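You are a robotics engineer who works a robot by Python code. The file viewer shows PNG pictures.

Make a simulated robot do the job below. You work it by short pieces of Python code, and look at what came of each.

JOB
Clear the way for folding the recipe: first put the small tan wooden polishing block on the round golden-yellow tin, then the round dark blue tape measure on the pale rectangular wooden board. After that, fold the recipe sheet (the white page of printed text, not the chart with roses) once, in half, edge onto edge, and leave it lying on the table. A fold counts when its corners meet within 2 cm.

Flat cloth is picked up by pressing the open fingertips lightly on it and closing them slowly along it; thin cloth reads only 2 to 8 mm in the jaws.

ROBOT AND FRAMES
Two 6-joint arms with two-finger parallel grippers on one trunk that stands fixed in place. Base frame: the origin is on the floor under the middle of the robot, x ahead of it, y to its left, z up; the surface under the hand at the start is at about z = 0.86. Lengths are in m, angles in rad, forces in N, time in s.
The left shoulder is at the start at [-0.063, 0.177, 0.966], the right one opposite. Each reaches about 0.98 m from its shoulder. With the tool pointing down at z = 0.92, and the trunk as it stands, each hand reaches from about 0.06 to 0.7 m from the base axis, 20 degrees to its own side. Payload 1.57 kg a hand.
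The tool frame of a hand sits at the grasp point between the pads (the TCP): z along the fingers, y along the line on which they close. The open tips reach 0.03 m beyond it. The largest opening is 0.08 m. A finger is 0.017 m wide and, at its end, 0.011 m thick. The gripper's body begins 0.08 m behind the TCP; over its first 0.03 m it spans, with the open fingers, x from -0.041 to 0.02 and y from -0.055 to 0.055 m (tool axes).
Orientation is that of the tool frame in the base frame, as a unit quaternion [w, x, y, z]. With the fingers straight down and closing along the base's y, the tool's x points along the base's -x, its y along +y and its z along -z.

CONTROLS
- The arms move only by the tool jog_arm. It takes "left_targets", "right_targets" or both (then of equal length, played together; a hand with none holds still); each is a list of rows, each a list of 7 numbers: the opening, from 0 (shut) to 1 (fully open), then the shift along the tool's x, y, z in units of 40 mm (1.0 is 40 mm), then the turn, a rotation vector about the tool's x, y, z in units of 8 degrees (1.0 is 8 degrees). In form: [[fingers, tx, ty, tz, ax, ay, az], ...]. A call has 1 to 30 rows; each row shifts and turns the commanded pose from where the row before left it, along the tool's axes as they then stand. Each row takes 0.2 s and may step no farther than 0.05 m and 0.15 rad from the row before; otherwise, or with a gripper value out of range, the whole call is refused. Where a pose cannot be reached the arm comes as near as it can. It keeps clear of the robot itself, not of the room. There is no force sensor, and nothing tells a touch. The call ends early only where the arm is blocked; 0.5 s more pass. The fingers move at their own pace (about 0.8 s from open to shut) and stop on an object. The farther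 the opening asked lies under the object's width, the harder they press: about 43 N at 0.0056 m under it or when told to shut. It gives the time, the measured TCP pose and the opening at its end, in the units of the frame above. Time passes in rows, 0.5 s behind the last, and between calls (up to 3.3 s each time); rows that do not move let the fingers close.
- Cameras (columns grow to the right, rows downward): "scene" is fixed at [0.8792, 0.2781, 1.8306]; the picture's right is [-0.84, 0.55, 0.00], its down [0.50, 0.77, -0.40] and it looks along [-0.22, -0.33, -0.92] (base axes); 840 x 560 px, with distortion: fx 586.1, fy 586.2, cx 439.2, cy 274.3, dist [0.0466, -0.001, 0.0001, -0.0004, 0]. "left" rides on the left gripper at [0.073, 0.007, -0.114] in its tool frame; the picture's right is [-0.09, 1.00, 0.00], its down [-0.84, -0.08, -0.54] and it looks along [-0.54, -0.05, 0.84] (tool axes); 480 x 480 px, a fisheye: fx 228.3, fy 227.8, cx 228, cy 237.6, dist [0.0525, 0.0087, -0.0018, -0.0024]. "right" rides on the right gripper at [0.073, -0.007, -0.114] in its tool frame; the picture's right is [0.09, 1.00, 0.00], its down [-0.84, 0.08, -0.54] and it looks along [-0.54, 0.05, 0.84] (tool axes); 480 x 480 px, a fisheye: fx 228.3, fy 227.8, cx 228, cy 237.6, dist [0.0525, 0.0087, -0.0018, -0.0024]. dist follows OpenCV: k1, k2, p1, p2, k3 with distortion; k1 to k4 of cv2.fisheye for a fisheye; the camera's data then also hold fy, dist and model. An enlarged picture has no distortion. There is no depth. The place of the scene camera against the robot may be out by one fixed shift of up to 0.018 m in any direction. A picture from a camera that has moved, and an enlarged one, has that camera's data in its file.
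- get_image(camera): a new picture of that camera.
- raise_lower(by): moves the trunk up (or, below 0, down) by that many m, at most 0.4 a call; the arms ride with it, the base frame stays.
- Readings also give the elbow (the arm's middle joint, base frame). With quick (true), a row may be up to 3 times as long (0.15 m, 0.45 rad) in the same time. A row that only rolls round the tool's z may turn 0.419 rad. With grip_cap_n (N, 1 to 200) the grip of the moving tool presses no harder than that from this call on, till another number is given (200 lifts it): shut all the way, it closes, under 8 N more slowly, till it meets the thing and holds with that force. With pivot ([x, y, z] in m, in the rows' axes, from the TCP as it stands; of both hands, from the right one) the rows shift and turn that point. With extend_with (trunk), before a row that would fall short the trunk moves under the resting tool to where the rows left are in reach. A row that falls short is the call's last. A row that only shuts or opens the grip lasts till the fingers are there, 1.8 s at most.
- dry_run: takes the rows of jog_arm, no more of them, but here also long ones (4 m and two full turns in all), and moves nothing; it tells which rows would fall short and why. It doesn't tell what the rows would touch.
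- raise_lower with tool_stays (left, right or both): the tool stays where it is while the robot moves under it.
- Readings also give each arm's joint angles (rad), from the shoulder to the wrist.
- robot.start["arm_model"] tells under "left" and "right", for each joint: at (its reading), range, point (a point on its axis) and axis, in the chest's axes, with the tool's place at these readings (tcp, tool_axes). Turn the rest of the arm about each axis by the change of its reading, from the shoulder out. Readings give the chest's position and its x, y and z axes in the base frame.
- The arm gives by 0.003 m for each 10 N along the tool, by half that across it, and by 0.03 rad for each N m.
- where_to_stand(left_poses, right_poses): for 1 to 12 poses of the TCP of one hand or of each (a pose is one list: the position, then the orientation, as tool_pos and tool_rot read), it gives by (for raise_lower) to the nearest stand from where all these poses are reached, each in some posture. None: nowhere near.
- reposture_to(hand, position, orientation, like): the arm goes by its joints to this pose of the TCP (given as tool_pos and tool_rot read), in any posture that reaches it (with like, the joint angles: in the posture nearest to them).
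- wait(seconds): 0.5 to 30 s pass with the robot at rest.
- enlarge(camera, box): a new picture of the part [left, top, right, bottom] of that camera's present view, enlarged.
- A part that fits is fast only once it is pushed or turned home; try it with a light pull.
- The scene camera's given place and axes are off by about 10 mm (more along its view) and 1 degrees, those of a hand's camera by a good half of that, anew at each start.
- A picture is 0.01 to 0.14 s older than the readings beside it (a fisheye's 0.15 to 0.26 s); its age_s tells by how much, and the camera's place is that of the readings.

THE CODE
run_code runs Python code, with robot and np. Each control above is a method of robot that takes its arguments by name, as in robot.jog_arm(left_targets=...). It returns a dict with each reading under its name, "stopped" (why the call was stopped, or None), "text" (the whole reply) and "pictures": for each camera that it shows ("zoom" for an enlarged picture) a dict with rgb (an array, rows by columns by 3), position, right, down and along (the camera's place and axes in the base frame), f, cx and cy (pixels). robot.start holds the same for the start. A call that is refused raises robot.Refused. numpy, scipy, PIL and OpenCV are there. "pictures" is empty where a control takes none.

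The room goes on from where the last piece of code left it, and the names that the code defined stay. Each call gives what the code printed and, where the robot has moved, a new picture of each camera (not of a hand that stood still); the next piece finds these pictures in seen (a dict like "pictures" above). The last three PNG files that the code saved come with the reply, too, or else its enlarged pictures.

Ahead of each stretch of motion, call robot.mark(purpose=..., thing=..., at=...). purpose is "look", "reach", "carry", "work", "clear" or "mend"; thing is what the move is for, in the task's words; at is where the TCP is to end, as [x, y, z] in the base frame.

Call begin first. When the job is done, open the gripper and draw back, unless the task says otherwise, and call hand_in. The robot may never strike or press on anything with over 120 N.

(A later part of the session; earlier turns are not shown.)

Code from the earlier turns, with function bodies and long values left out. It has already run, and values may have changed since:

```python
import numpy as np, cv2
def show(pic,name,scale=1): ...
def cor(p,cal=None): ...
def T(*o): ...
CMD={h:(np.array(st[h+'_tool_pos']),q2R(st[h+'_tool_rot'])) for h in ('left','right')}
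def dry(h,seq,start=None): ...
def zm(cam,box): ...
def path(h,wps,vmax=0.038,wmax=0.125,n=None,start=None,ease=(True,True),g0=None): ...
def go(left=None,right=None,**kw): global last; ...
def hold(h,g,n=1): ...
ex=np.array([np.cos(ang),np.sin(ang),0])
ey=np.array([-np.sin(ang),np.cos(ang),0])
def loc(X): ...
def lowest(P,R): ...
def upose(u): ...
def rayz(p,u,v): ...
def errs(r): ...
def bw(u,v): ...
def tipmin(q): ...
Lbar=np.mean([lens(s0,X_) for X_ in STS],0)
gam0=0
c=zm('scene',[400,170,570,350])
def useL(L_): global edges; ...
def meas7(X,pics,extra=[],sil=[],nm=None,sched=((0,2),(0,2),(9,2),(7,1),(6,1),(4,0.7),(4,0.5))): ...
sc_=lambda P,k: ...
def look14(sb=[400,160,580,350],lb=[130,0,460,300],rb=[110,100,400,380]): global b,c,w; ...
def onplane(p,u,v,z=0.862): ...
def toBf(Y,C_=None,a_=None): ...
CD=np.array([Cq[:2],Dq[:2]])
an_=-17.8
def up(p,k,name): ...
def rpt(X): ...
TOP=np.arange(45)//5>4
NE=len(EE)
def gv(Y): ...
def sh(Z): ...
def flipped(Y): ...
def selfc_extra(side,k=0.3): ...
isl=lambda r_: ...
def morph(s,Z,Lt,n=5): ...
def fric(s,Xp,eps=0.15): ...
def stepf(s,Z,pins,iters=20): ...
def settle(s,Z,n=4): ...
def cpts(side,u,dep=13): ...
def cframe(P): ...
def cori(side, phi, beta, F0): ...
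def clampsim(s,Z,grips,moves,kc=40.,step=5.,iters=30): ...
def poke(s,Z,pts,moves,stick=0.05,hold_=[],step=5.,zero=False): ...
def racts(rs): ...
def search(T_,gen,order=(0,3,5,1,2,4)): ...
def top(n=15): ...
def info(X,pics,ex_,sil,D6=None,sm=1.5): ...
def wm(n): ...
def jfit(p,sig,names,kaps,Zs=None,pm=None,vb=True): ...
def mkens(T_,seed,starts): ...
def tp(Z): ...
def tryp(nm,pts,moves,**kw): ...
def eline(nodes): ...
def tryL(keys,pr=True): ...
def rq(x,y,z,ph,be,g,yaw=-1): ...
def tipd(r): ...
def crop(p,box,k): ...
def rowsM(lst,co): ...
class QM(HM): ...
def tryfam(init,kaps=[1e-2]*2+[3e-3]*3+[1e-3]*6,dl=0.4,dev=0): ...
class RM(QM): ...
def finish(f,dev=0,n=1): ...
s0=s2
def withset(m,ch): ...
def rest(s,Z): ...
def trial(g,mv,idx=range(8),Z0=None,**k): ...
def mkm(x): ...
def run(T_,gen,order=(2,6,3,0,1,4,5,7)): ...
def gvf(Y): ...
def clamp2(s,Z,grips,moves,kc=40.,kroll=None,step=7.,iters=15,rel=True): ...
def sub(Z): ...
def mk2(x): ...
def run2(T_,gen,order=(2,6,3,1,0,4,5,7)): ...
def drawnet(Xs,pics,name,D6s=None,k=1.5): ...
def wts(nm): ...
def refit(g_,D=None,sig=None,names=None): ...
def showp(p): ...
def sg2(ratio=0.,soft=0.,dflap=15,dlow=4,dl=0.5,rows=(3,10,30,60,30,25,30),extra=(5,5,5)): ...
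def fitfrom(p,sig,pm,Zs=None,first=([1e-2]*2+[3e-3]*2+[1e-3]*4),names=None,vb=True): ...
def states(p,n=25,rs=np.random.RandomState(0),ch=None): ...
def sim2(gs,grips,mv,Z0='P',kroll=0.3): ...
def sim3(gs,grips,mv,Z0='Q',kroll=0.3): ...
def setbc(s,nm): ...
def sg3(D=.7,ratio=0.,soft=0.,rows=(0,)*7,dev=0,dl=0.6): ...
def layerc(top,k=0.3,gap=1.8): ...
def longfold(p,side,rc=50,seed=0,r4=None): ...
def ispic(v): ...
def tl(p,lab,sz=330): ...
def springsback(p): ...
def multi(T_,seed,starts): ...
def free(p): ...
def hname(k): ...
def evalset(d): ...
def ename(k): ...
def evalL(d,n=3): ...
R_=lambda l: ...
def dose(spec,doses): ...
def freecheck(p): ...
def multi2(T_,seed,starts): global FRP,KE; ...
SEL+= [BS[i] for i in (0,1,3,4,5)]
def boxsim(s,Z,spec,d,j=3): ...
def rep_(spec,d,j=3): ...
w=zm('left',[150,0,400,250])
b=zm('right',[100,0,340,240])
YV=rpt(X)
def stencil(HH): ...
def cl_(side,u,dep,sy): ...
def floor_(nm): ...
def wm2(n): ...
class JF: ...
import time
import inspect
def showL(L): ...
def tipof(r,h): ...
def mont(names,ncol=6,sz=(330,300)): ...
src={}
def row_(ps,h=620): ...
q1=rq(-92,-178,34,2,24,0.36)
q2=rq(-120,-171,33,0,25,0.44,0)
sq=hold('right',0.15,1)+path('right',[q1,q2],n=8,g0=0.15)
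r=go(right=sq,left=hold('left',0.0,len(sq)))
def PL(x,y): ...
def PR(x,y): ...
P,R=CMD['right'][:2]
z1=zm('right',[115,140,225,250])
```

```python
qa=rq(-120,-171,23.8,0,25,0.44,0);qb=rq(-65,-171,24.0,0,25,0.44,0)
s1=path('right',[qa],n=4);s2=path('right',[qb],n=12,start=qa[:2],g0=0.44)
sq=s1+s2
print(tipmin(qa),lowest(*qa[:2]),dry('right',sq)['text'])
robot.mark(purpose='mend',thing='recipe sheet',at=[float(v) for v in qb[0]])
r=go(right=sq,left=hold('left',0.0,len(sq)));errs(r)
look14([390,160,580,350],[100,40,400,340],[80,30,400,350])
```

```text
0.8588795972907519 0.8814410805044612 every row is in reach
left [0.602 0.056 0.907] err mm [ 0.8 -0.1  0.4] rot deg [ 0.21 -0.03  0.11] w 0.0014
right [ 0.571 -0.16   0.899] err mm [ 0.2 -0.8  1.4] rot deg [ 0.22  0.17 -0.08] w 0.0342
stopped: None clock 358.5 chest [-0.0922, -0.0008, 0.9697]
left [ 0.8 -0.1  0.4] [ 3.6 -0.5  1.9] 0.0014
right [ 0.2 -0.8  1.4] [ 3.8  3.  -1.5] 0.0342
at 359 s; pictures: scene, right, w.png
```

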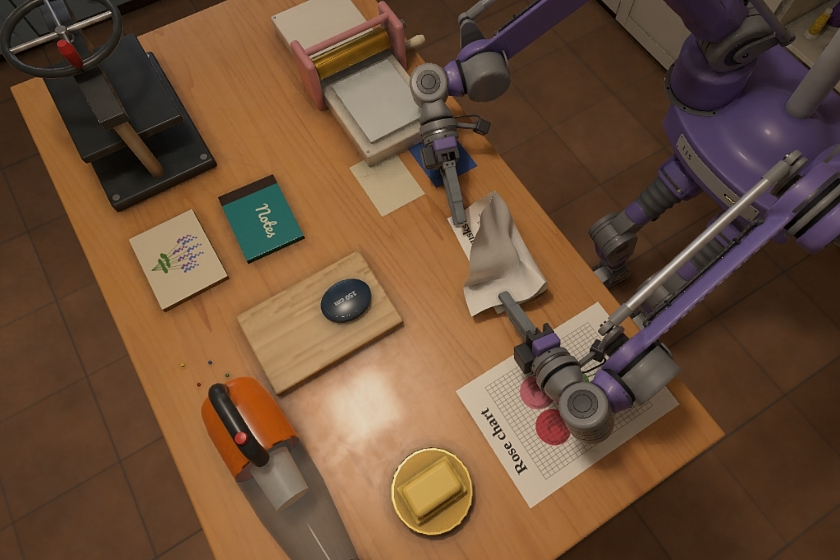

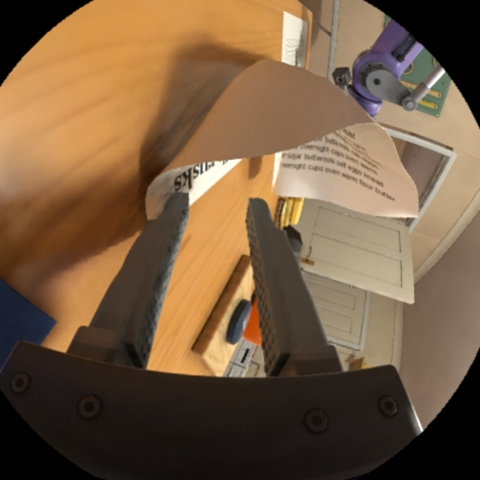

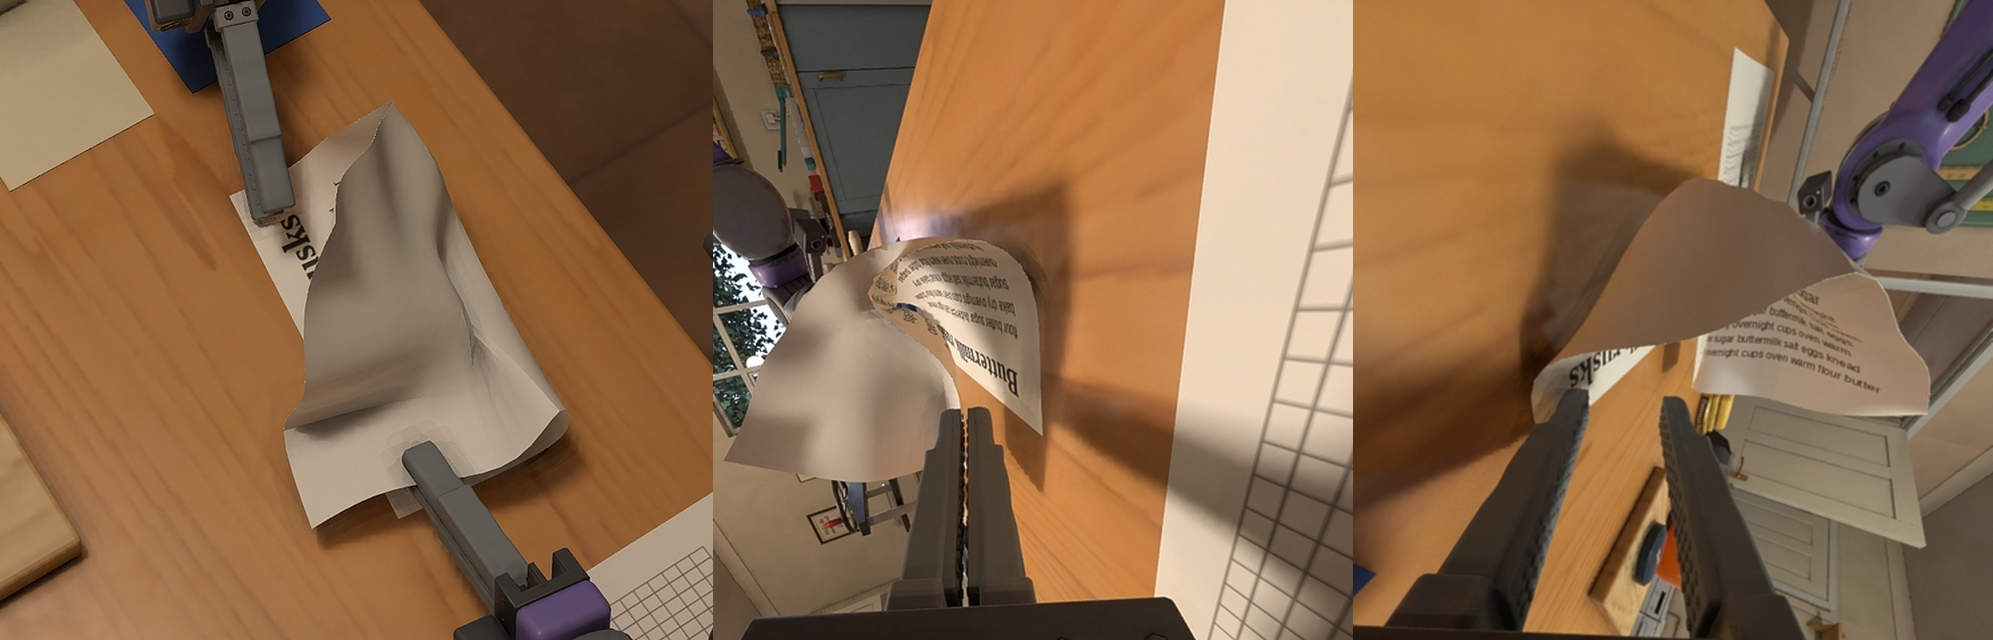

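```python
kc=564/640
def PS(x,y): return ((x+120+0.5)*kc-0.5,(y+0.5)*kc-0.5)
print('C',loc(onplane(w,*PL(1042,435),0.861)).round(0),loc(onplane(c,*PS(400,518),0.861)).round(0))
print('D',loc(onplane(c,*PS(229,196),0.861)).round(0))
print('title edge',loc(onplane(w,*PL(956,345),0.861)).round(0),loc(onplane(c,*PS(303,335),0.861)).round(0))
for nm,o in [('A',[(w,*PL(724,463)),(b,*PR(1928,414))]),('A2',[(c,*PS(303,380)),(b,*PR(1928,414))])]:
    X_=T(*o);print(nm,loc(X_[0]).round(0),X_[1:])
up(c,1.6,'c.png');up(w,2,'l.png');up(b,2,'r.png')
```

```text
C [-86.   7.   0.] [-86.   4.   0.]
D [ -49. -200.    0.]
title edge [ -81. -127.    0.] [ -66. -108.    0.]
A [-65. -77. 176.] ([0.0002, 0.0002],)
A2 [-32.   9. 217.] ([0.0093, 0.0093],)
at 359 s; pictures: c.png, l.png, r.png
```

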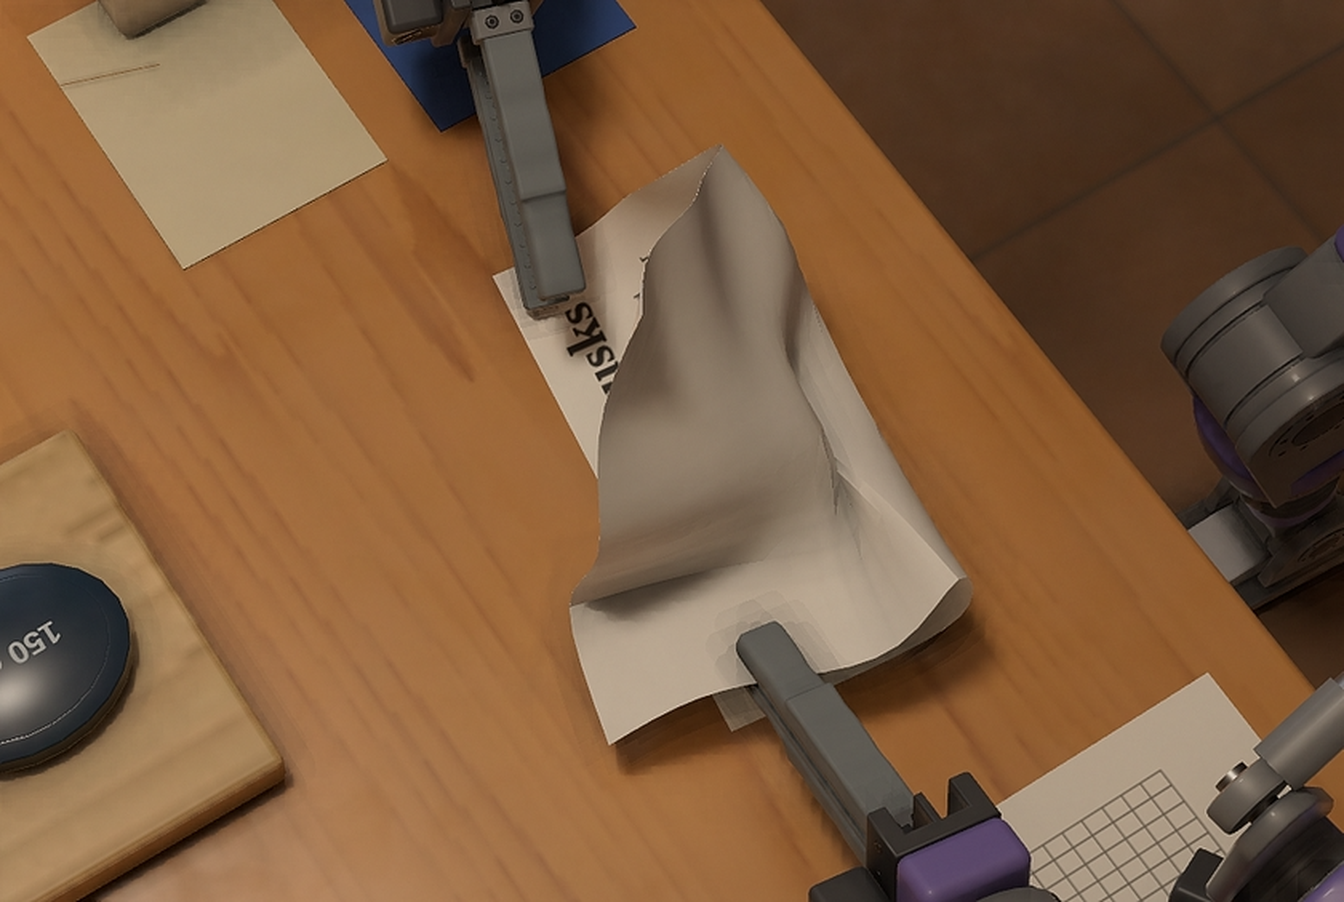

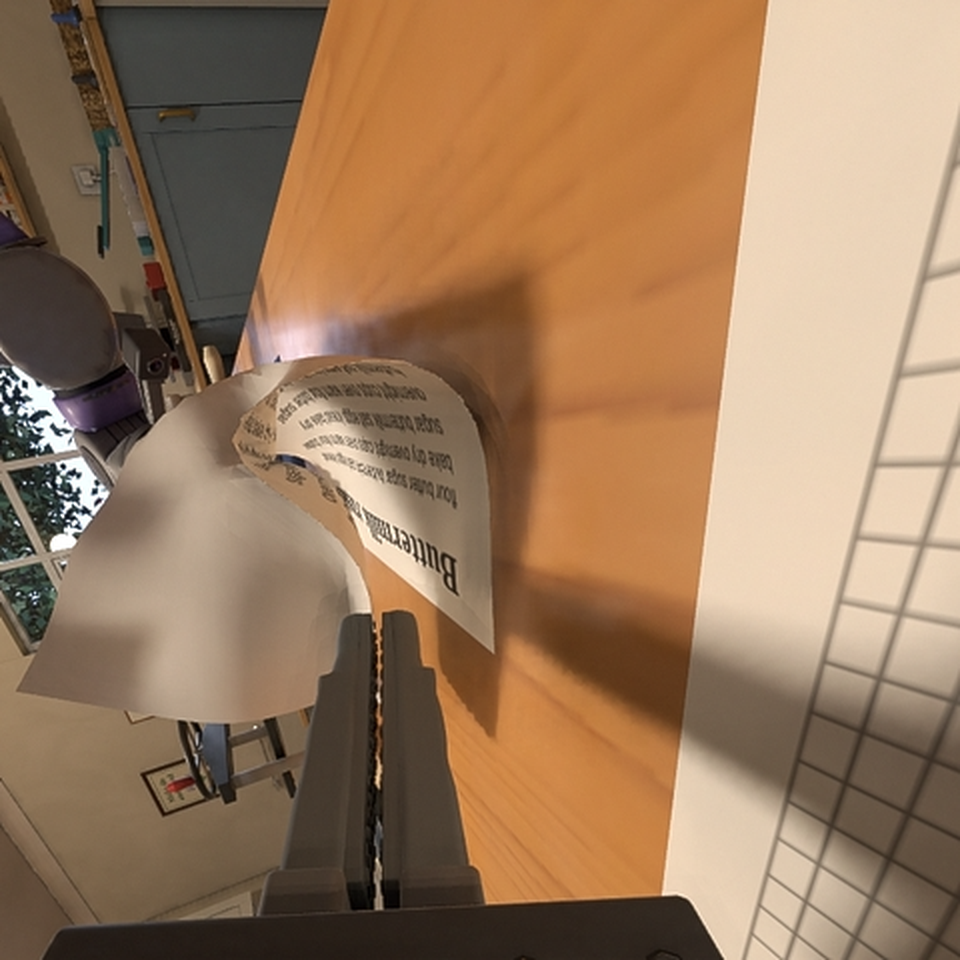

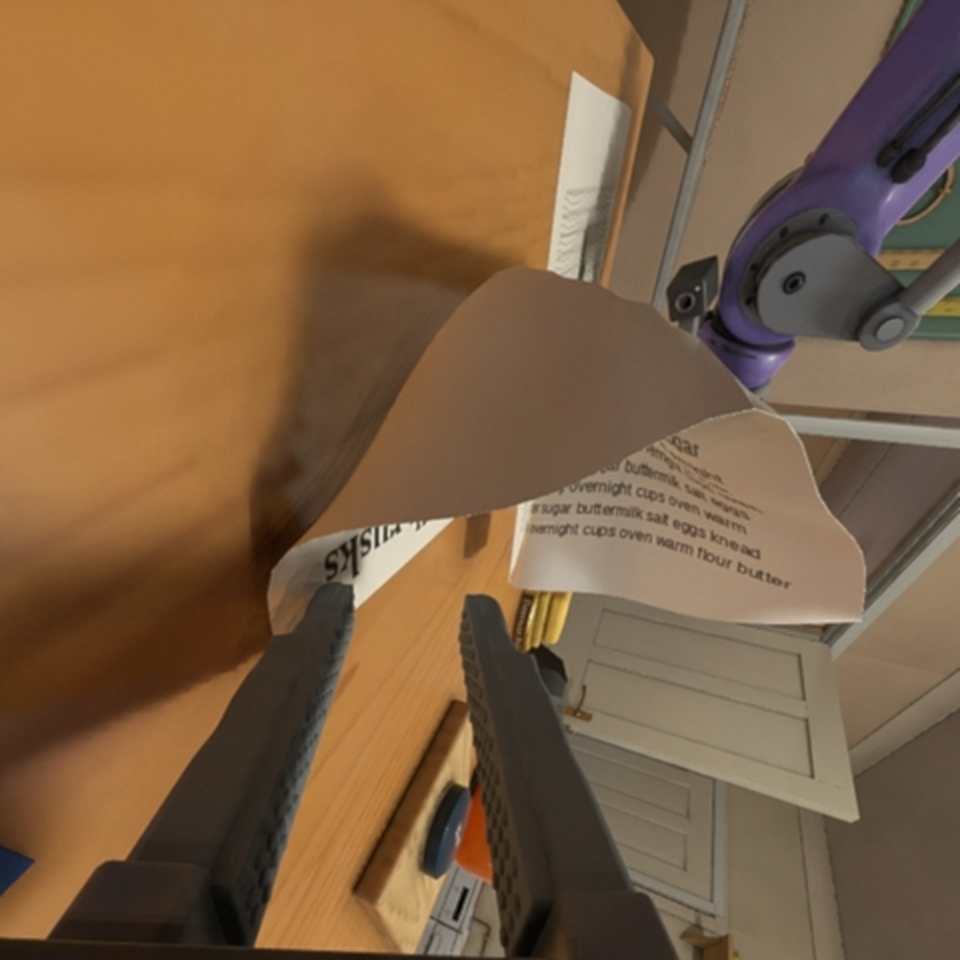

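```python
KW=(c,b,w)
print(gam0,an_,CD[0],TOP.astype(int))
for i in range(470,484):
    if i in src and 'cpts' in src[i] and 'stepf' in src[i]: print('#----',i);print(src[i][:1800])
```

```text
0 -17.8 [0.693 0.009] [0 0 0 0 0 0 0 0 0 0 0 0 0 0 0 0 0 0 0 0 0 0 0 0 0 1 1 1 1 1 1 1 1 1 1 1 1 1 1 1 1 1 1 1 1]
at 359 s; pictures: none, as the robot has not moved
```

```python
np.set_printoptions(precision=0,suppress=True,linewidth=220)
Q0=np.array([ex,ey,[0,0,1]])
def handY(P,R): return loc(P+0.03*R[:,2])+np.array([0,0,1.5]),Q0@R
def attach(Y,pts,P,R):
    t_,Rl=handY(P,R);o=[]
    for q in pts:
        v_=Rl.T@(bw(*q)@Y-t_);v_[1]=0;o.append((bw(*q),v_))
    return o
def cpins(at,P,R,k=.5):
    t_,Rl=handY(P,R);return [(W,t_+Rl@v_,[k,k,k]) for W,v_ in at]
UL=(-96,-11.5,35,3,20,10)
atL=attach(YV,cpts('L',241,18),*upose(UL));print([a_[1] for a_ in atL])
def cor4(Z): return ' '.join('%s%s'%(n_,Z[i].round(0)) for n_,i in zip('CDBA',(0,4,40,44)))
SIM=[]
t0=time.time()
for s_,_ in SEL:
    Z=YV.copy();pl=cpins(atL,*upose(UL))
    for i in range(3): Z=stepf(s_,Z,pl,iters=40)
    Z0=Z.copy();Wp=bw(12,191);p0=Wp@Z;p0[2]=1
    tgt=np.array([-65,-183,1.])
    for a_ in np.linspace(0,1,15): Z=stepf(s_,Z,pl+[(Wp,p0+a_*(tgt-p0),[.5,.5,.5])],iters=25)
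    SIM.append(Z);print(round(s_.soft,1),cor4(Z0),'->',cor4(Z))
print(time.time()-t0)
```

```text
[array([ -2.,   0., -15.]), array([-16.,   0., -13.]), array([-6.,  0.,  1.])]
1.1 C[-32.   8.   3.] D[ -31. -200.    7.] B[-36.   8.  27.] A[ -31. -195.   50.] -> C[-34.   4.   2.] D[ -54. -204.    2.] B[-35.   1.  27.] A[ -55. -201.   49.]
1.0 C[-117.  -15.    2.] D[-165. -219.    1.] B[-40.   9.  19.] A[ -40. -194.    3.] -> C[-64.   8.   1.] D[ -53. -201.    1.] B[-40.  12.  20.] A[ -16. -186.   22.]
1.0 C[-131.  -15.    1.] D[-169. -220.    0.] B[-38.   9.  21.] A[ -35. -192.    3.] -> C[-71.   7.   2.] D[ -52. -201.    2.] B[-39.  12.  21.] A[ -12. -184.   16.]
1.0 C[-85.   6.   1.] D[ -91. -203.    2.] B[-38.   6.  22.] A[ -40. -194.    7.] -> C[-72.   7.   1.] D[ -52. -200.    2.] B[-39.  13.  22.] A[ -11. -184.   17.]
1.0 C[-50.  14.   2.] D[ -37. -194.    1.] B[-37.   9.  23.] A[ -19. -187.   21.] -> C[-44.   6.   1.] D[ -54. -202.    1.] B[-37.   5.  22.] A[ -34. -192.   22.]
1.5 C[-42.   9.   3.] D[ -40. -199.   10.] B[-36.   7.  24.] A[ -28. -191.   27.] -> C[-41.   5.   1.] D[ -54. -203.    1.] B[-36.   3.  23.] A[ -42. -195.   26.]
1.1 C[-41.   8.   7.] D[ -40. -201.    6.] B[-35.   6.  30.] A[ -28. -193.   45.] -> C[-39.   5.   6.] D[ -54. -203.    2.] B[-35.   2.  30.] A[ -43. -197.   46.]
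1.0 C[-131.  -14.    1.] D[-164. -220.    1.] B[-38.  10.  23.] A[ -28. -190.    4.] -> C[-71.   7.   1.] D[ -52. -201.    1.] B[-39.  13.  22.] A[ -11. -184.   16.]
0.1 C[-47.  10.   2.] D[ -45. -199.    1.] B[-36.   8.  25.] A[ -30. -193.   44.] -> C[-43.   6.   1.] D[ -54. -202.    1.] B[-35.   5.  27.] A[ -40. -195.   51.]
1.0 C[-48.  12.   5.] D[ -41. -196.    1.] B[-38.  10.  22.] A[ -24. -191.   34.] -> C[-44.   6.   3.] D[ -54. -202.    1.] B[-37.   7.  22.] A[ -36. -195.   36.]
1.3 C[-58.   7.   3.] D[ -56. -201.    1.] B[-37.   8.  22.] A[ -28. -191.   12.] -> C[-57.   7.   1.] D[ -53. -202.    1.] B[-37.   9.  22.] A[ -25. -190.   14.]
1.2 C[-40.   9.   4.] D[ -41. -200.    5.] B[-36.   7.  28.] A[ -30. -193.   46.] -> C[-38.   5.   1.] D[ -54. -203.    0.] B[-35.   3.  28.] A[ -44. -197.   47.]
1.0 C[-52.  10.   1.] D[ -45. -198.    1.] B[-39.  10.  20.] A[ -22. -189.   29.] -> C[-48.   7.   1.] D[ -53. -202.    1.] B[-38.   8.  21.] A[ -30. -192.   31.]
1.3 C[-57.  16.   1.] D[ -40. -192.    1.] B[-35.   4.  42.] A[ -28. -189.   68.] -> C[-49.   7.   1.] D[ -53. -202.    1.] B[-35.   2.  44.] A[ -38. -191.   75.]
0.1 C[-134.   -7.    1.] D[-172. -213.    1.] B[-37.   7.  26.] A[ -34. -192.    3.] -> C[-60.   7.   1.] D[ -53. -201.    1.] B[-38.   9.  23.] A[ -18. -187.   21.]
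1.0 C[-55.  10.   1.] D[ -47. -198.    1.] B[-37.   9.  23.] A[ -24. -189.   14.] -> C[-52.   7.   1.] D[ -53. -202.    1.] B[-37.   8.  23.] A[ -29. -191.   12.]
0.1 C[-127.   -2.    2.] D[-153. -208.    1.] B[-40.   8.  16.] A[ -40. -198.   19.] -> C[-114.    1.    2.] D[ -48. -197.    1.] B[-45.  23.  18.] A[  23. -169.   28.]
0.1 C[-40.   7.   6.] D[ -45. -201.    3.] B[-37.   8.  23.] A[ -30. -191.   18.] -> C[-40.   5.   1.] D[ -54. -203.    1.] B[-36.   5.  24.] A[ -40. -194.   20.]
5.510012626647949
at 359 s; pictures: none, as the robot has not moved
```

```python
S6=lambda l:sc_(l,1.6);S2=lambda l:sc_(l,2)
ex_=[(0,np.array([[297,0],[0,210.],[0,0]]),S6([(610,744),(493,275),(733,729)]),3),
(1,np.array([[297,210.]]),S2([(862,620)]),2),
(2,np.array([[0,0.],[297,210]]),S2([(495,652),(17,690)]),1.5)]
sil=[(1,'R',S2([(270,600),(272,570),(310,540),(380,527),(450,517),(550,497),(650,450),(750,410),(790,425),(820,500),(860,550),(864,590)]),1.),
(1,'N',S2([(800,622),(720,617),(640,598),(570,590),(512,585)]),1.),
(1,'F',S2([(360,605),(410,560),(450,522)]),1.),
(2,'L',S2([(493,560),(490,480),(478,420),(445,375),(400,358),(340,360),(290,375),(250,408),(233,440),(243,468),(290,500),(340,540),(368,590)]),1.),
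(2,'F',S2([(450,620),(400,578),(370,552)]),1.),
(2,'N',S2([(70,700),(150,714),(230,723),(300,712)]),1.),
(0,'N',S6([(595,700),(578,650),(571,605),(590,570),(599,520),(600,440)]),1.5),
(0,'L',S6([(650,722),(700,700),(745,686),(840,668),(890,650),(930,605),(958,578),(971,595),(950,622),(900,655)]),1.5),
(0,'R',S6([(585,230),(630,198),(680,170),(720,146),(700,195),(660,240),(645,265),(640,320),(620,360)]),1.5),
(0,'F',S6([(520,325),(560,400),(595,470)]),1.5)]
c0_=np.array([(-86,5,1),(-123,-1,1),(-160,-5,5),(-180,-5,35),(-175,-3,70),(-146,2,48),(-113,5,40),(-76,5,43),(-38,8,45)],float)
c4_=np.array([(-49,-200,1),(-85,-206,5),(-112,-200,30),(-135,-195,58),(-140,-178,90),(-135,-150,115),(-120,-125,135),(-95,-100,155),(-65,-77,176)],float)
c1_=c0_+[2,-50,0];c1_[:3]=c0_[:3]*.75+c4_[:3]*.25;c1_[3:,2]-=[0,15,15,18,18,18]
Yg=np.stack([c0_,c1_,c1_*2/3+c4_/3,c1_/3+c4_*2/3,c4_],1)
useL(Lbar); X,D6,M=meas7(toBf(Yg.reshape(-1,3)),[c,b,w],ex_,sil,sched=((0,2),(0,2),(0,1),(0,1),(9,1),(9,1),(6,1),(4,1))); useL(None); YW=rpt(X);print(D6.round(1))
drawnet(X,[c,b,w],'w.png',D6)
np.set_printoptions(precision=1,suppress=True,linewidth=220)
def elen(Y): return np.linalg.norm(Y[s0.E[:,0]]-Y[s0.E[:,1]],axis=1)
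U_=np.array([[i*37.125,j*52.5] for i in range(9) for j in range(5)]);E=s0.E;Ln=np.linalg.norm(U_[E[:,0]]-U_[E[:,1]],axis=1)
showL(elen(YW))
```

```text
[5, 11, 24] [ 1.  4.  3.  0. 10.  0.  2.  4.  0.  5.  0.  1.  2. 23. 46.  2. 40.  0.  1. 16.]
[[  1.   2.   2.   1.   1.]
 [  3.   1.   8.   2.   4.]
 [  4.  10.   9.  16.  38.]
 [ 38.  42.  44.  47.  70.]
 [ 73.  77.  81.  79.  99.]
 [ 49.  45.  48.  95. 118.]
 [ 42.  25.  68. 111. 144.]
 [ 47.  28.  80. 123. 161.]
 [ 33.  34.  86. 133. 178.]]
[[ -86.    4.    1.  -67.  -99.    2.  -49. -201.    1.]
 [-122.   -3.    3. -102. -105.    8.  -86. -208.    4.]
 [-159.  -10.    4. -138. -111.    9. -101. -201.   38.]
 [-177.  -11.   38. -129. -104.   44. -108. -185.   70.]
 [-165.   -7.   73. -128. -100.   81. -130. -183.   99.]
 [-142.    0.   49. -123.  -98.   48. -111. -159.  118.]
 [-106.    5.   42. -108.  -69.   68. -102. -134.  144.]
 [ -70.    4.   47.  -79.  -49.   80.  -77. -113.  161.]
 [ -36.    9.   33.  -44.  -39.   86.  -64.  -84.  178.]]
 v1[ 4  4  0 16] v2[49 62 84  0] v3[ 46   0  30 -15] v4[ 119  147 -156   92] v5[-52 -48 -15  10] v6[-44  68  11  41] v7[28 33 16 19] other 168
B-C [50.  5. 33.] 59.7 A-D [-15. 117. 177.] 213.2
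[[  0.   0.  -0.   0.   0.   0.]
 [ -3.   1. -15.  -1.  -2.   2.]
 [ -0.  -6.   3.  -2.  -2.   2.]]
diag dir {np.int64(-1)}
0 lat [ 0.  -0.4 -1.1 -0.2] | lon [-0.5 -1.  -1.2 -1.3  0.3] | dia [-0.2 -0.7 -1.  -0.4]
1 lat [-0.9 -0.5 -1.1  0.8] | lon [ 0.8 -1.  -0.4 -0.2  0.2] | dia [ 0.5 -1.  -1.1 -1. ]
2 lat [-1.3 -0.5 -0.7  0.2] | lon [ 0.5 -0.5 -0.2 -1.3  0. ] | dia [-0.8 -0.7 -0.2 -0.2]
3 lat [ 0.8  0.3 -1.  -0.4] | lon [ 0.5 -1.1  0.1 -0.8 -0.5] | dia [-1.4 -1.8  0.4  0.5]
4 lat [-2.4 -0.8 -0.7 -0.3] | lon [-2.7 -0.8 -3.5 -0.4 -0.7] | dia [-0.3 -1.  -0.1  0.6]
5 lat [-2.1 -1.6 -0.6 -0.7] | lon [-0.9 -0.7  1.2  1.1 -0.6] | dia [-1.1 -2.  -2.1  0. ]
6 lat [-1.9 -2.2 -1.9 -1.2] | lon [-0.7 -0.   0.7 -0.1 -0.4] | dia [-1.  -4.3 -0.5 -0.3]
7 lat [-0.8 -0.1  0.5 -1.1] | lon [-0.2 -0.  -0.3 -1.5 -0.7] | dia [-0.7 -0.6  0.   0.3]
8 lat [0.4 0.6 0.5 0.1] | lon  | dia
at 359 s; pictures: none, as the robot has not moved
```

View /workdir/runs/start0/w.png

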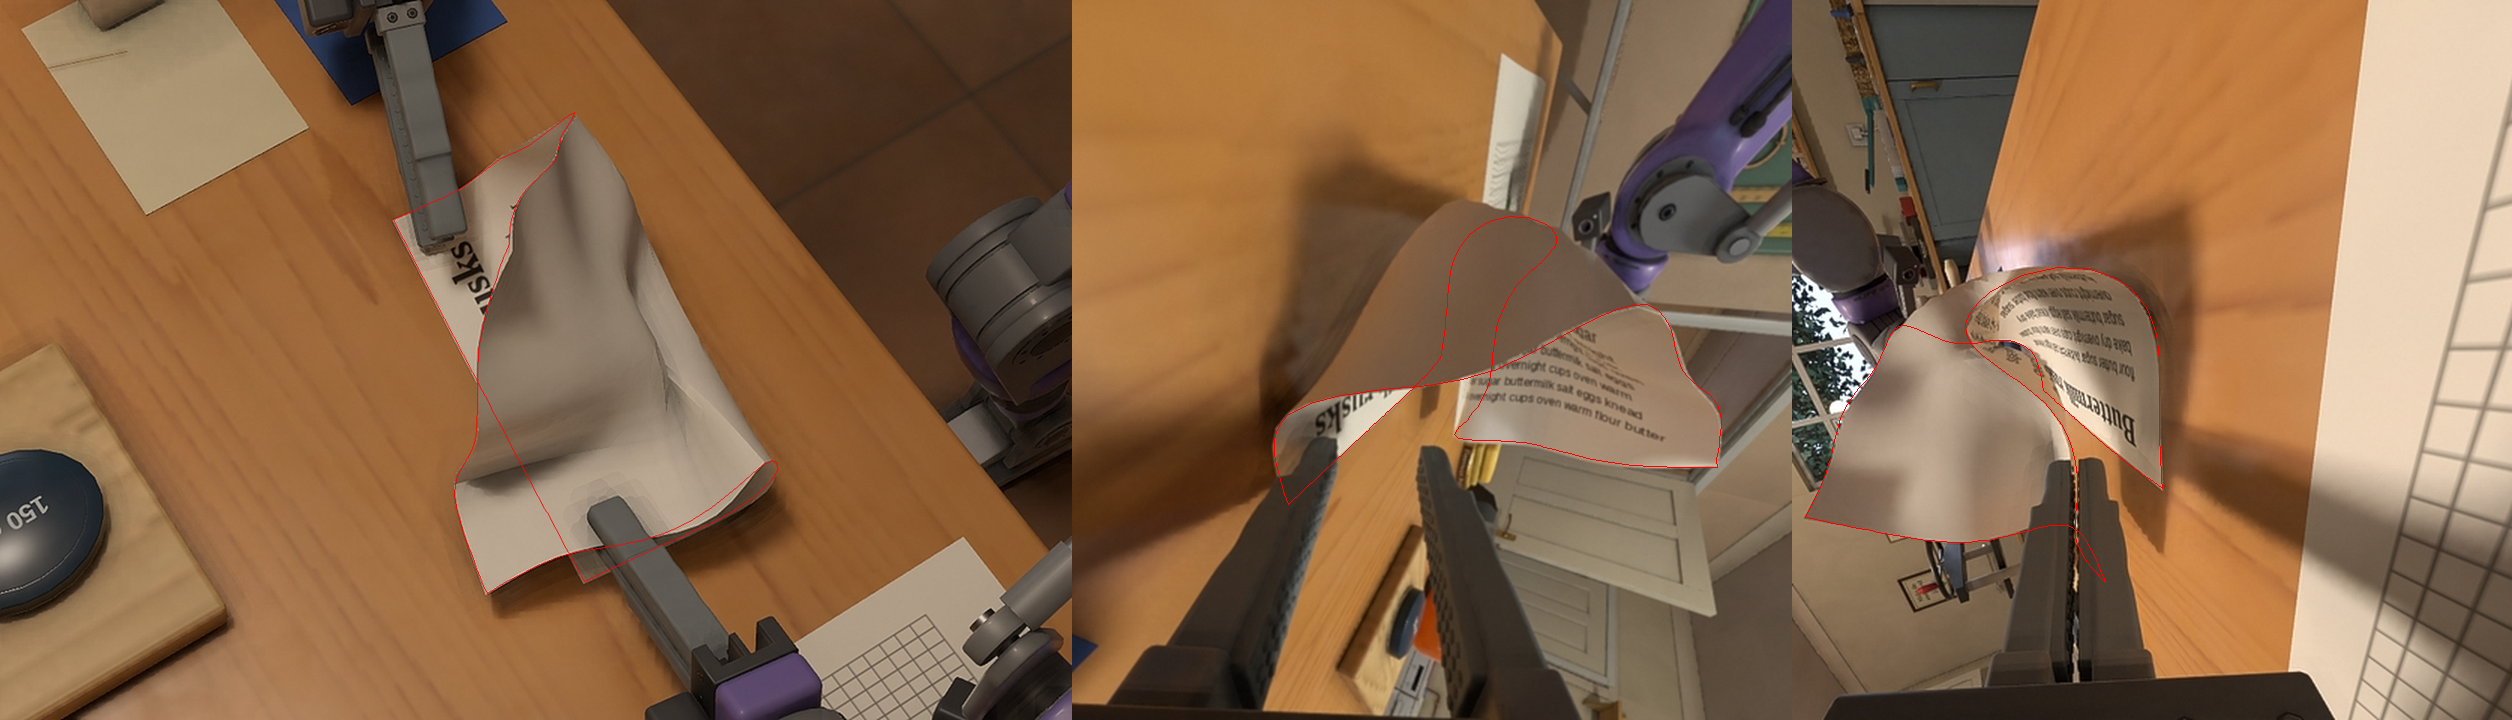

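```python
np.set_printoptions(precision=0,suppress=True,linewidth=220)
import copy
atL=attach(YW,cpts('L',241,18),*upose(UL));Wp=bw(14,191);pD=Wp@YW;print(pD,[a_[1] for a_ in atL])
t0=time.time()
for ke in (1,20):
  for n_ in (1,3,5,8,14,16,17):
    s_=copy.copy(SEL[n_][0]);s_.k=s_.k.copy();s_.k[:NE]=ke
    Z=YW.copy();pl=cpins(atL,*upose(UL),k=2)+[(Wp,pD,[2,2,2])]
    s_.teth=(YW,0.02);Z=stepf(s_,Z,pl,iters=30);s_.teth=None
    for i in range(4): Z=stepf(s_,Z,pl,iters=50)
    print(ke,n_,round(s_.soft,1),cor4(Z),'pin force',(2*(pD-Wp@Z)*100).round(0))
print(time.time()-t0)
z1=zm('scene',[450,225,545,300]);z2=zm('left',[150,140,260,250]);z3=zm('right',[220,120,400,300])
show(row_([z1,z2,z3],700),'w.png')
```

```text
[ -66. -185.    2.] [array([ -3.,   0., -15.]), array([-17.,   0., -13.]), array([-7.,  0.,  1.])]
1 1 1.0 C[-46.   5.   1.] D[ -52. -204.    1.] B[-33.   3.  44.] A[ -41. -195.   20.] pin force [-8.  6.  6.]
1 3 1.0 C[-61.   6.   1.] D[ -51. -203.    2.] B[-35.  10.  33.] A[ -28. -189.   22.] pin force [ 5. -3.  6.]
1 5 1.5 C[-58.   6.   1.] D[ -51. -203.    2.] B[-34.   9.  33.] A[ -26. -190.   23.] pin force [ 6. -8.  4.]
1 8 0.1 C[-43.   5.   3.] D[ -53. -204.    2.] B[-33.  -2.  52.] A[-113. -157.  137.] pin force [ -8. -27. -20.]
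1 14 0.1 C[-54.   5.   1.] D[ -52. -203.    2.] B[-36.   9.  31.] A[ -24. -189.   15.] pin force [ 0. -8.  5.]
1 16 0.1 C[-40.   4.   6.] D[ -53. -204.    2.] B[-35.   1.  54.] A[-107. -145.  142.] pin force [ -1. -15. -28.]
1 17 0.1 C[-39.   4.   8.] D[ -53. -205.    2.] B[-35.   1.  56.] A[-107. -132.  145.] pin force [  2. -16. -30.]
20 1 1.0 C[-65.   6.   4.] D[ -51. -202.    2.] B[-36.  14.  29.] A[ -15. -184.    3.] pin force [ 11. -20.   8.]
20 3 1.0 C[-65.   6.   1.] D[ -51. -202.    2.] B[-36.  13.  31.] A[ -12. -180.   10.] pin force [ 14. -18.   7.]
20 5 1.5 C[-80.   6.   1.] D[ -49. -201.    2.] B[-32.   6.  38.] A[-56. -88. 177.] pin force [-43. -88.   2.]
20 8 0.1 C[-62.   6.   1.] D[ -51. -203.    2.] B[-32.   5.  42.] A[ -70. -154.  152.] pin force [  7. -28.   5.]
20 14 0.1 C[-58.   6.   1.] D[ -51. -203.    2.] B[-36.  10.  27.] A[ -14. -182.   28.] pin force [-2. -6.  8.]
20 16 0.1 C[-73.   5.   2.] D[ -50. -202.    2.] B[-33.   9.  39.] A[ -43. -147.  146.] pin force [ 26. -39. -14.]
20 17 0.1 C[-51.   5.   5.] D[ -52. -204.    2.] B[-34.   3.  54.] A[-100. -131.  171.] pin force [  6. -18. -15.]
1.3726460933685303
at 359 s; pictures: none, as the robot has not moved
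```

View /workdir/runs/start0/w.png

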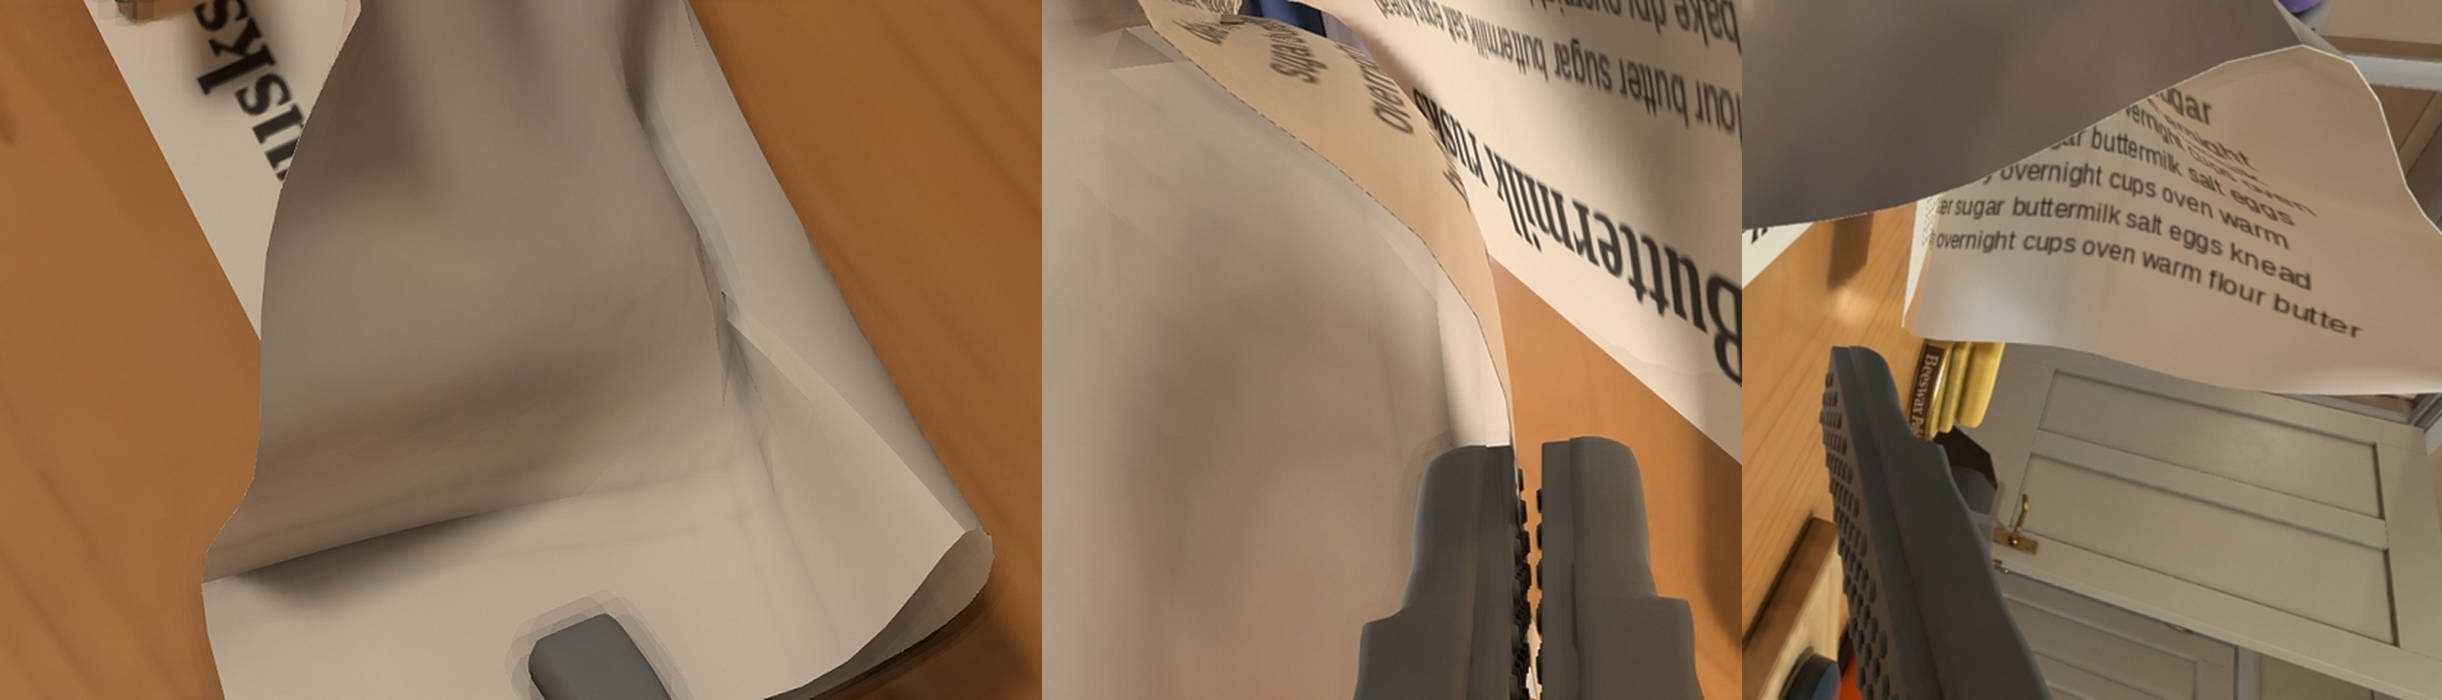

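```python
WM=[]
for ke in (3,20,60):
  for n_ in range(18):
    s_=copy.copy(SEL[n_][0]);s_.k=s_.k.copy();s_.k[:NE]=ke
    Z=YW.copy();pl=cpins(atL,*upose(UL),k=2)+[(Wp,pD,[2,2,2])]
    s_.teth=(YW,0.02);Z=stepf(s_,Z,pl,iters=30);s_.teth=None
    for i in range(4): Z=stepf(s_,Z,pl,iters=50)
    er=np.sqrt(((Z-YW)**2).sum(1).mean())
    if Z[44,2]>120: WM.append((er,ke,n_,s_,Z))
WM.sort(key=lambda t:t[0]);print([(round(t[0]),t[1],t[2],round(t[3].soft,1)) for t in WM])
def play(s_,Z,legs,n=8):
    """legs: list of (left u or None, pin pos or None)"""
    u0=np.array(UL,float);p0=pD.copy()
    for u1,p1 in legs:
        for a_ in np.linspace(0,1,n+1)[1:]:
            pl=[]
            if u1 is not None: pl+=cpins(atL,*upose(u0+a_*(np.array(u1)-u0)),k=2)
            if p1 is not None: pl+=[(Wp,p0+a_*(np.array(p1)-p0),[2,2,2])]
            Z=stepf(s_,Z,pl,iters=25)
        if u1 is not None: u0=np.array(u1,float)
        if p1 is not None: p0=np.array(p1,float)
    return Z
def trial(nm,legs,k=8):
    o=[play(t[3],t[4],legs) for t in WM[:k]];print(nm,'| A z',np.array([Z[44,2] for Z in o]),'B-C x',np.array([gv(Z)[0][0] for Z in o]),'A-D y',np.array([gv(Z)[1][1] for Z in o]));return o
t0=time.time()
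trial('pin back 30',[(UL,pD+[-30,0,0])]);trial('pin back 55',[(UL,pD+[-55,0,0])]);trial('pin off',[(UL,None)]);trial('clamp off',[(None,pD)])
trial('up50 level',[((-96,-11.5,85,3,3,10),pD)]);trial('right 20',[((-96,-31.5,35,3,20,10),pD)]);trial('left 20',[((-96,8.5,35,3,20,10),pD)])
trial('back 30',[((-126,-11.5,35,3,20,10),pD)]);trial('beta45',[((-96,-11.5,35,3,45,10),pD)]);trial('yaw+12',[((-96,-11.5,35,3,20,22),pD)]);trial('yaw-12',[((-96,-11.5,35,3,20,-2),pD)])
print(time.time()-t0)
```

```text
[(6, 20, 5, np.float64(1.5)), (7, 20, 11, np.float64(1.2)), (8, 60, 11, np.float64(1.2)), (22, 20, 16, np.float64(0.1)), (25, 60, 17, np.float64(0.1)), (27, 60, 8, np.float64(0.1)), (27, 20, 8, np.float64(0.1)), (32, 20, 17, np.float64(0.1)), (46, 3, 8, np.float64(0.1)), (48, 3, 16, np.float64(0.1)), (48, 3, 17, np.float64(0.1))]
pin back 30 | A z [ 39.  16.  71. 146. 166. 152. 150. 168.] B-C x [-2. 43. -1. 39. 27. 33. 33. 24.] A-D y [ 4. 15.  8. 52. 69. 48. 47. 70.]
pin back 55 | A z [ 13.  11.  82. 137. 151. 142. 142. 152.] B-C x [57. 55. -6. 37. 29. 35. 35. 28.] A-D y [15. 16. 13. 52. 62. 49. 49. 63.]
pin off | A z [177. 177. 177. 149. 165. 153. 152. 172.] B-C x [47. 44. 43. 39. 26. 30. 30. 16.] A-D y [112. 109. 106.  53.  65.  49.  48.  74.]
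clamp off | A z [177.  23.  23. 173. 167. 165. 163. 165.] B-C x [ 47.  42.   6. -20. -23. -21. -23. -26.] A-D y [112.  11.  -3.  85.  98.  69.  69.  99.]
up50 level | A z [ 99.  77.  84. 178. 176. 187. 188. 178.] B-C x [11.  4. -2. -5. -9. -1.  0. -9.] A-D y [11.  7.  4. 26. 26. 32. 33. 27.]
right 20 | A z [ 15.  21.   8.   8. 135.  25.  68. 130.] B-C x [42. 37. 22. 35. 49. 33. 36. 19.] A-D y [-11. -11. -10.  -9.  22.  -9. -12.  19.]
left 20 | A z [ 29.  23.  80. 157. 177. 159. 160. 178.] B-C x [  3.  23.   1.  15. -16.  12.  12. -16.] A-D y [ 42.  51.  53.  86. 100.  82.  82. 102.]
back 30 | A z [ 13.  64.  92.  28. 173.  98. 162. 172.] B-C x [  9.   3.  -5.   5. -10.  -7.   4. -12.] A-D y [21. 21. 18. 21. 97. 19. 62. 94.]
beta45 | A z [ 27.  12.  63. 124. 139. 139. 138. 150.] B-C x [-1. 29. -1. 40. 27. 29. 29.  4.] A-D y [ 7. 23. 13. 57. 59. 47. 46. 53.]
yaw+12 | A z [ 13.  17.  49. 143. 165. 154. 153. 171.] B-C x [40. 39. 15. 38. 24. 29. 28. 19.] A-D y [17. 19. 19. 55. 73. 53. 52. 78.]
yaw-12 | A z [ 12.  43.  65. 139. 160. 150. 150. 160.] B-C x [20. 13.  2. 40. 16. 30. 28. 11.] A-D y [13. 12.  5. 50. 56. 50. 48. 56.]
9.829883098602295
at 359 s; pictures: none, as the robot has not moved
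```

```python
t0=time.time()
for u1 in [(-96,-41,35,3,20,10),(-110,-35,35,3,20,10),(-119,-35,35,3,20,20),(-119,-25,35,3,20,20),(-110,-40,35,3,20,20),(-110,-40,45,-5,25,20),(-105,-35,55,-10,20,15),(-110,-35,30,-10,30,15)]:
    trial(str(u1),[(u1,pD)],k=11)
print(time.time()-t0)
```

```text
(-96, -41, 35, 3, 20, 10) | A z [ 14.  13.   3.   8. 128.  15.  61. 127. 131. 116. 120.] B-C x [54. 50. 48. 46. 65. 58. 48. 62. 40. 39. 37.] A-D y [-22. -22. -21. -20.   9. -20. -23.   8.  18.   1.   4.]
(-110, -35, 35, 3, 20, 10) | A z [ 18.  13.   8.   9.  31.  23.  67. 114. 130. 116. 119.] B-C x [28. 25. 22. 31. 26. 30. 32. 28. 27. 26. 25.] A-D y [-13. -13.  -9. -10.  -1.  -8. -13.   7.  25.   8.  10.]
(-119, -35, 35, 3, 20, 20) | A z [ 15.  24.  12.   9.  34.  31.  70. 120. 137. 124. 126.] B-C x [42. 35. 17. 32. 22. 26. 34. 25. 26. 25. 23.] A-D y [-7. -7. -8. -6.  0. -6. -8. 12. 33. 15. 18.]
(-119, -25, 35, 3, 20, 20) | A z [ 15.  38.  48.  10. 158.  59.  83. 155. 143. 132. 134.] B-C x [28. 19.  3. 19.  6.  7. 21.  4. 15. 13. 11.] A-D y [ 4.  4. -3.  5. 54.  2.  5. 50. 46. 28. 30.]
(-110, -40, 35, 3, 20, 20) | A z [ 15.  17.   4.   7. 133.  62.  63. 117. 136. 122. 126.] B-C x [58. 55. 36. 46. 62. 51. 48. 35. 37. 35. 33.] A-D y [-17. -16. -15. -15.  16. -11. -17.   5.  26.   8.  11.]
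(-110, -40, 45, -5, 25, 20) | A z [ 15.  24.   7.   8. 133.  28.  66. 132. 133. 133. 116.] B-C x [49. 47. 32. 41. 54. 46. 45. 51. 35. 33. 30.] A-D y [-16. -16. -14. -14.   9. -15. -18.   9.  17.  25.  -0.]
(-105, -35, 55, -10, 20, 15) | A z [ 15.  42.  13.   3. 145.  46.  80. 142. 132. 142. 142.] B-C x [41. 37. 24. 19. 45. 39. 40. 42. 30. 23. 21.] A-D y [-12. -15. -13. -10.  12. -14. -17.  10.  13.  26.  31.]
(-110, -35, 30, -10, 30, 15) | A z [ 17.  11.  12.  14.  47.  35.  51.  99. 118. 102. 103.] B-C x [24. 24. 12. 28. 18. 22. 33. 31. 29. 28. 27.] A-D y [-14. -13.  -6.  -9.   5.  -5. -11.   3.  20.   5.   5.]
11.56913423538208
at 359 s; pictures: none, as the robot has not moved
```

```python
np.set_printoptions(precision=3,suppress=True,linewidth=220)
UL1=(-110,-35,33,-4,25,12)
sl=path('left',[(*upose(UL1),0.0)],n=9)
print(lowest(*upose(UL1)),tipmin((*upose(UL1),0)),dry('left',sl)['text'])
robot.mark(purpose='mend',thing='recipe sheet',at=[float(v) for v in upose(UL1)[0]])
r=go(left=sl,right=hold('right',0.44,len(sl)));errs(r)
look14([390,160,580,350],[100,40,400,340],[80,30,400,350])
```

```text
0.8877892472400245 0.8834619692381737 every row is in reach
left [0.58  0.037 0.908] err mm [-1.3  0.6  1.5] rot deg [-0.33 -0.3   0.06] w 0.0014
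right [ 0.571 -0.161  0.899] err mm [ 0.2 -1.2  1.4] rot deg [ 0.14  0.08 -0.13] w 0.0348
stopped: None clock 361.2 chest [-0.0923, -0.0007, 0.9697]
left [-1.3  0.6  1.5] [-5.8 -5.2  1.1] 0.0014
right [ 0.2 -1.2  1.4] [ 2.5  1.5 -2.3] 0.0348
at 362 s; pictures: scene, left, w.png
```

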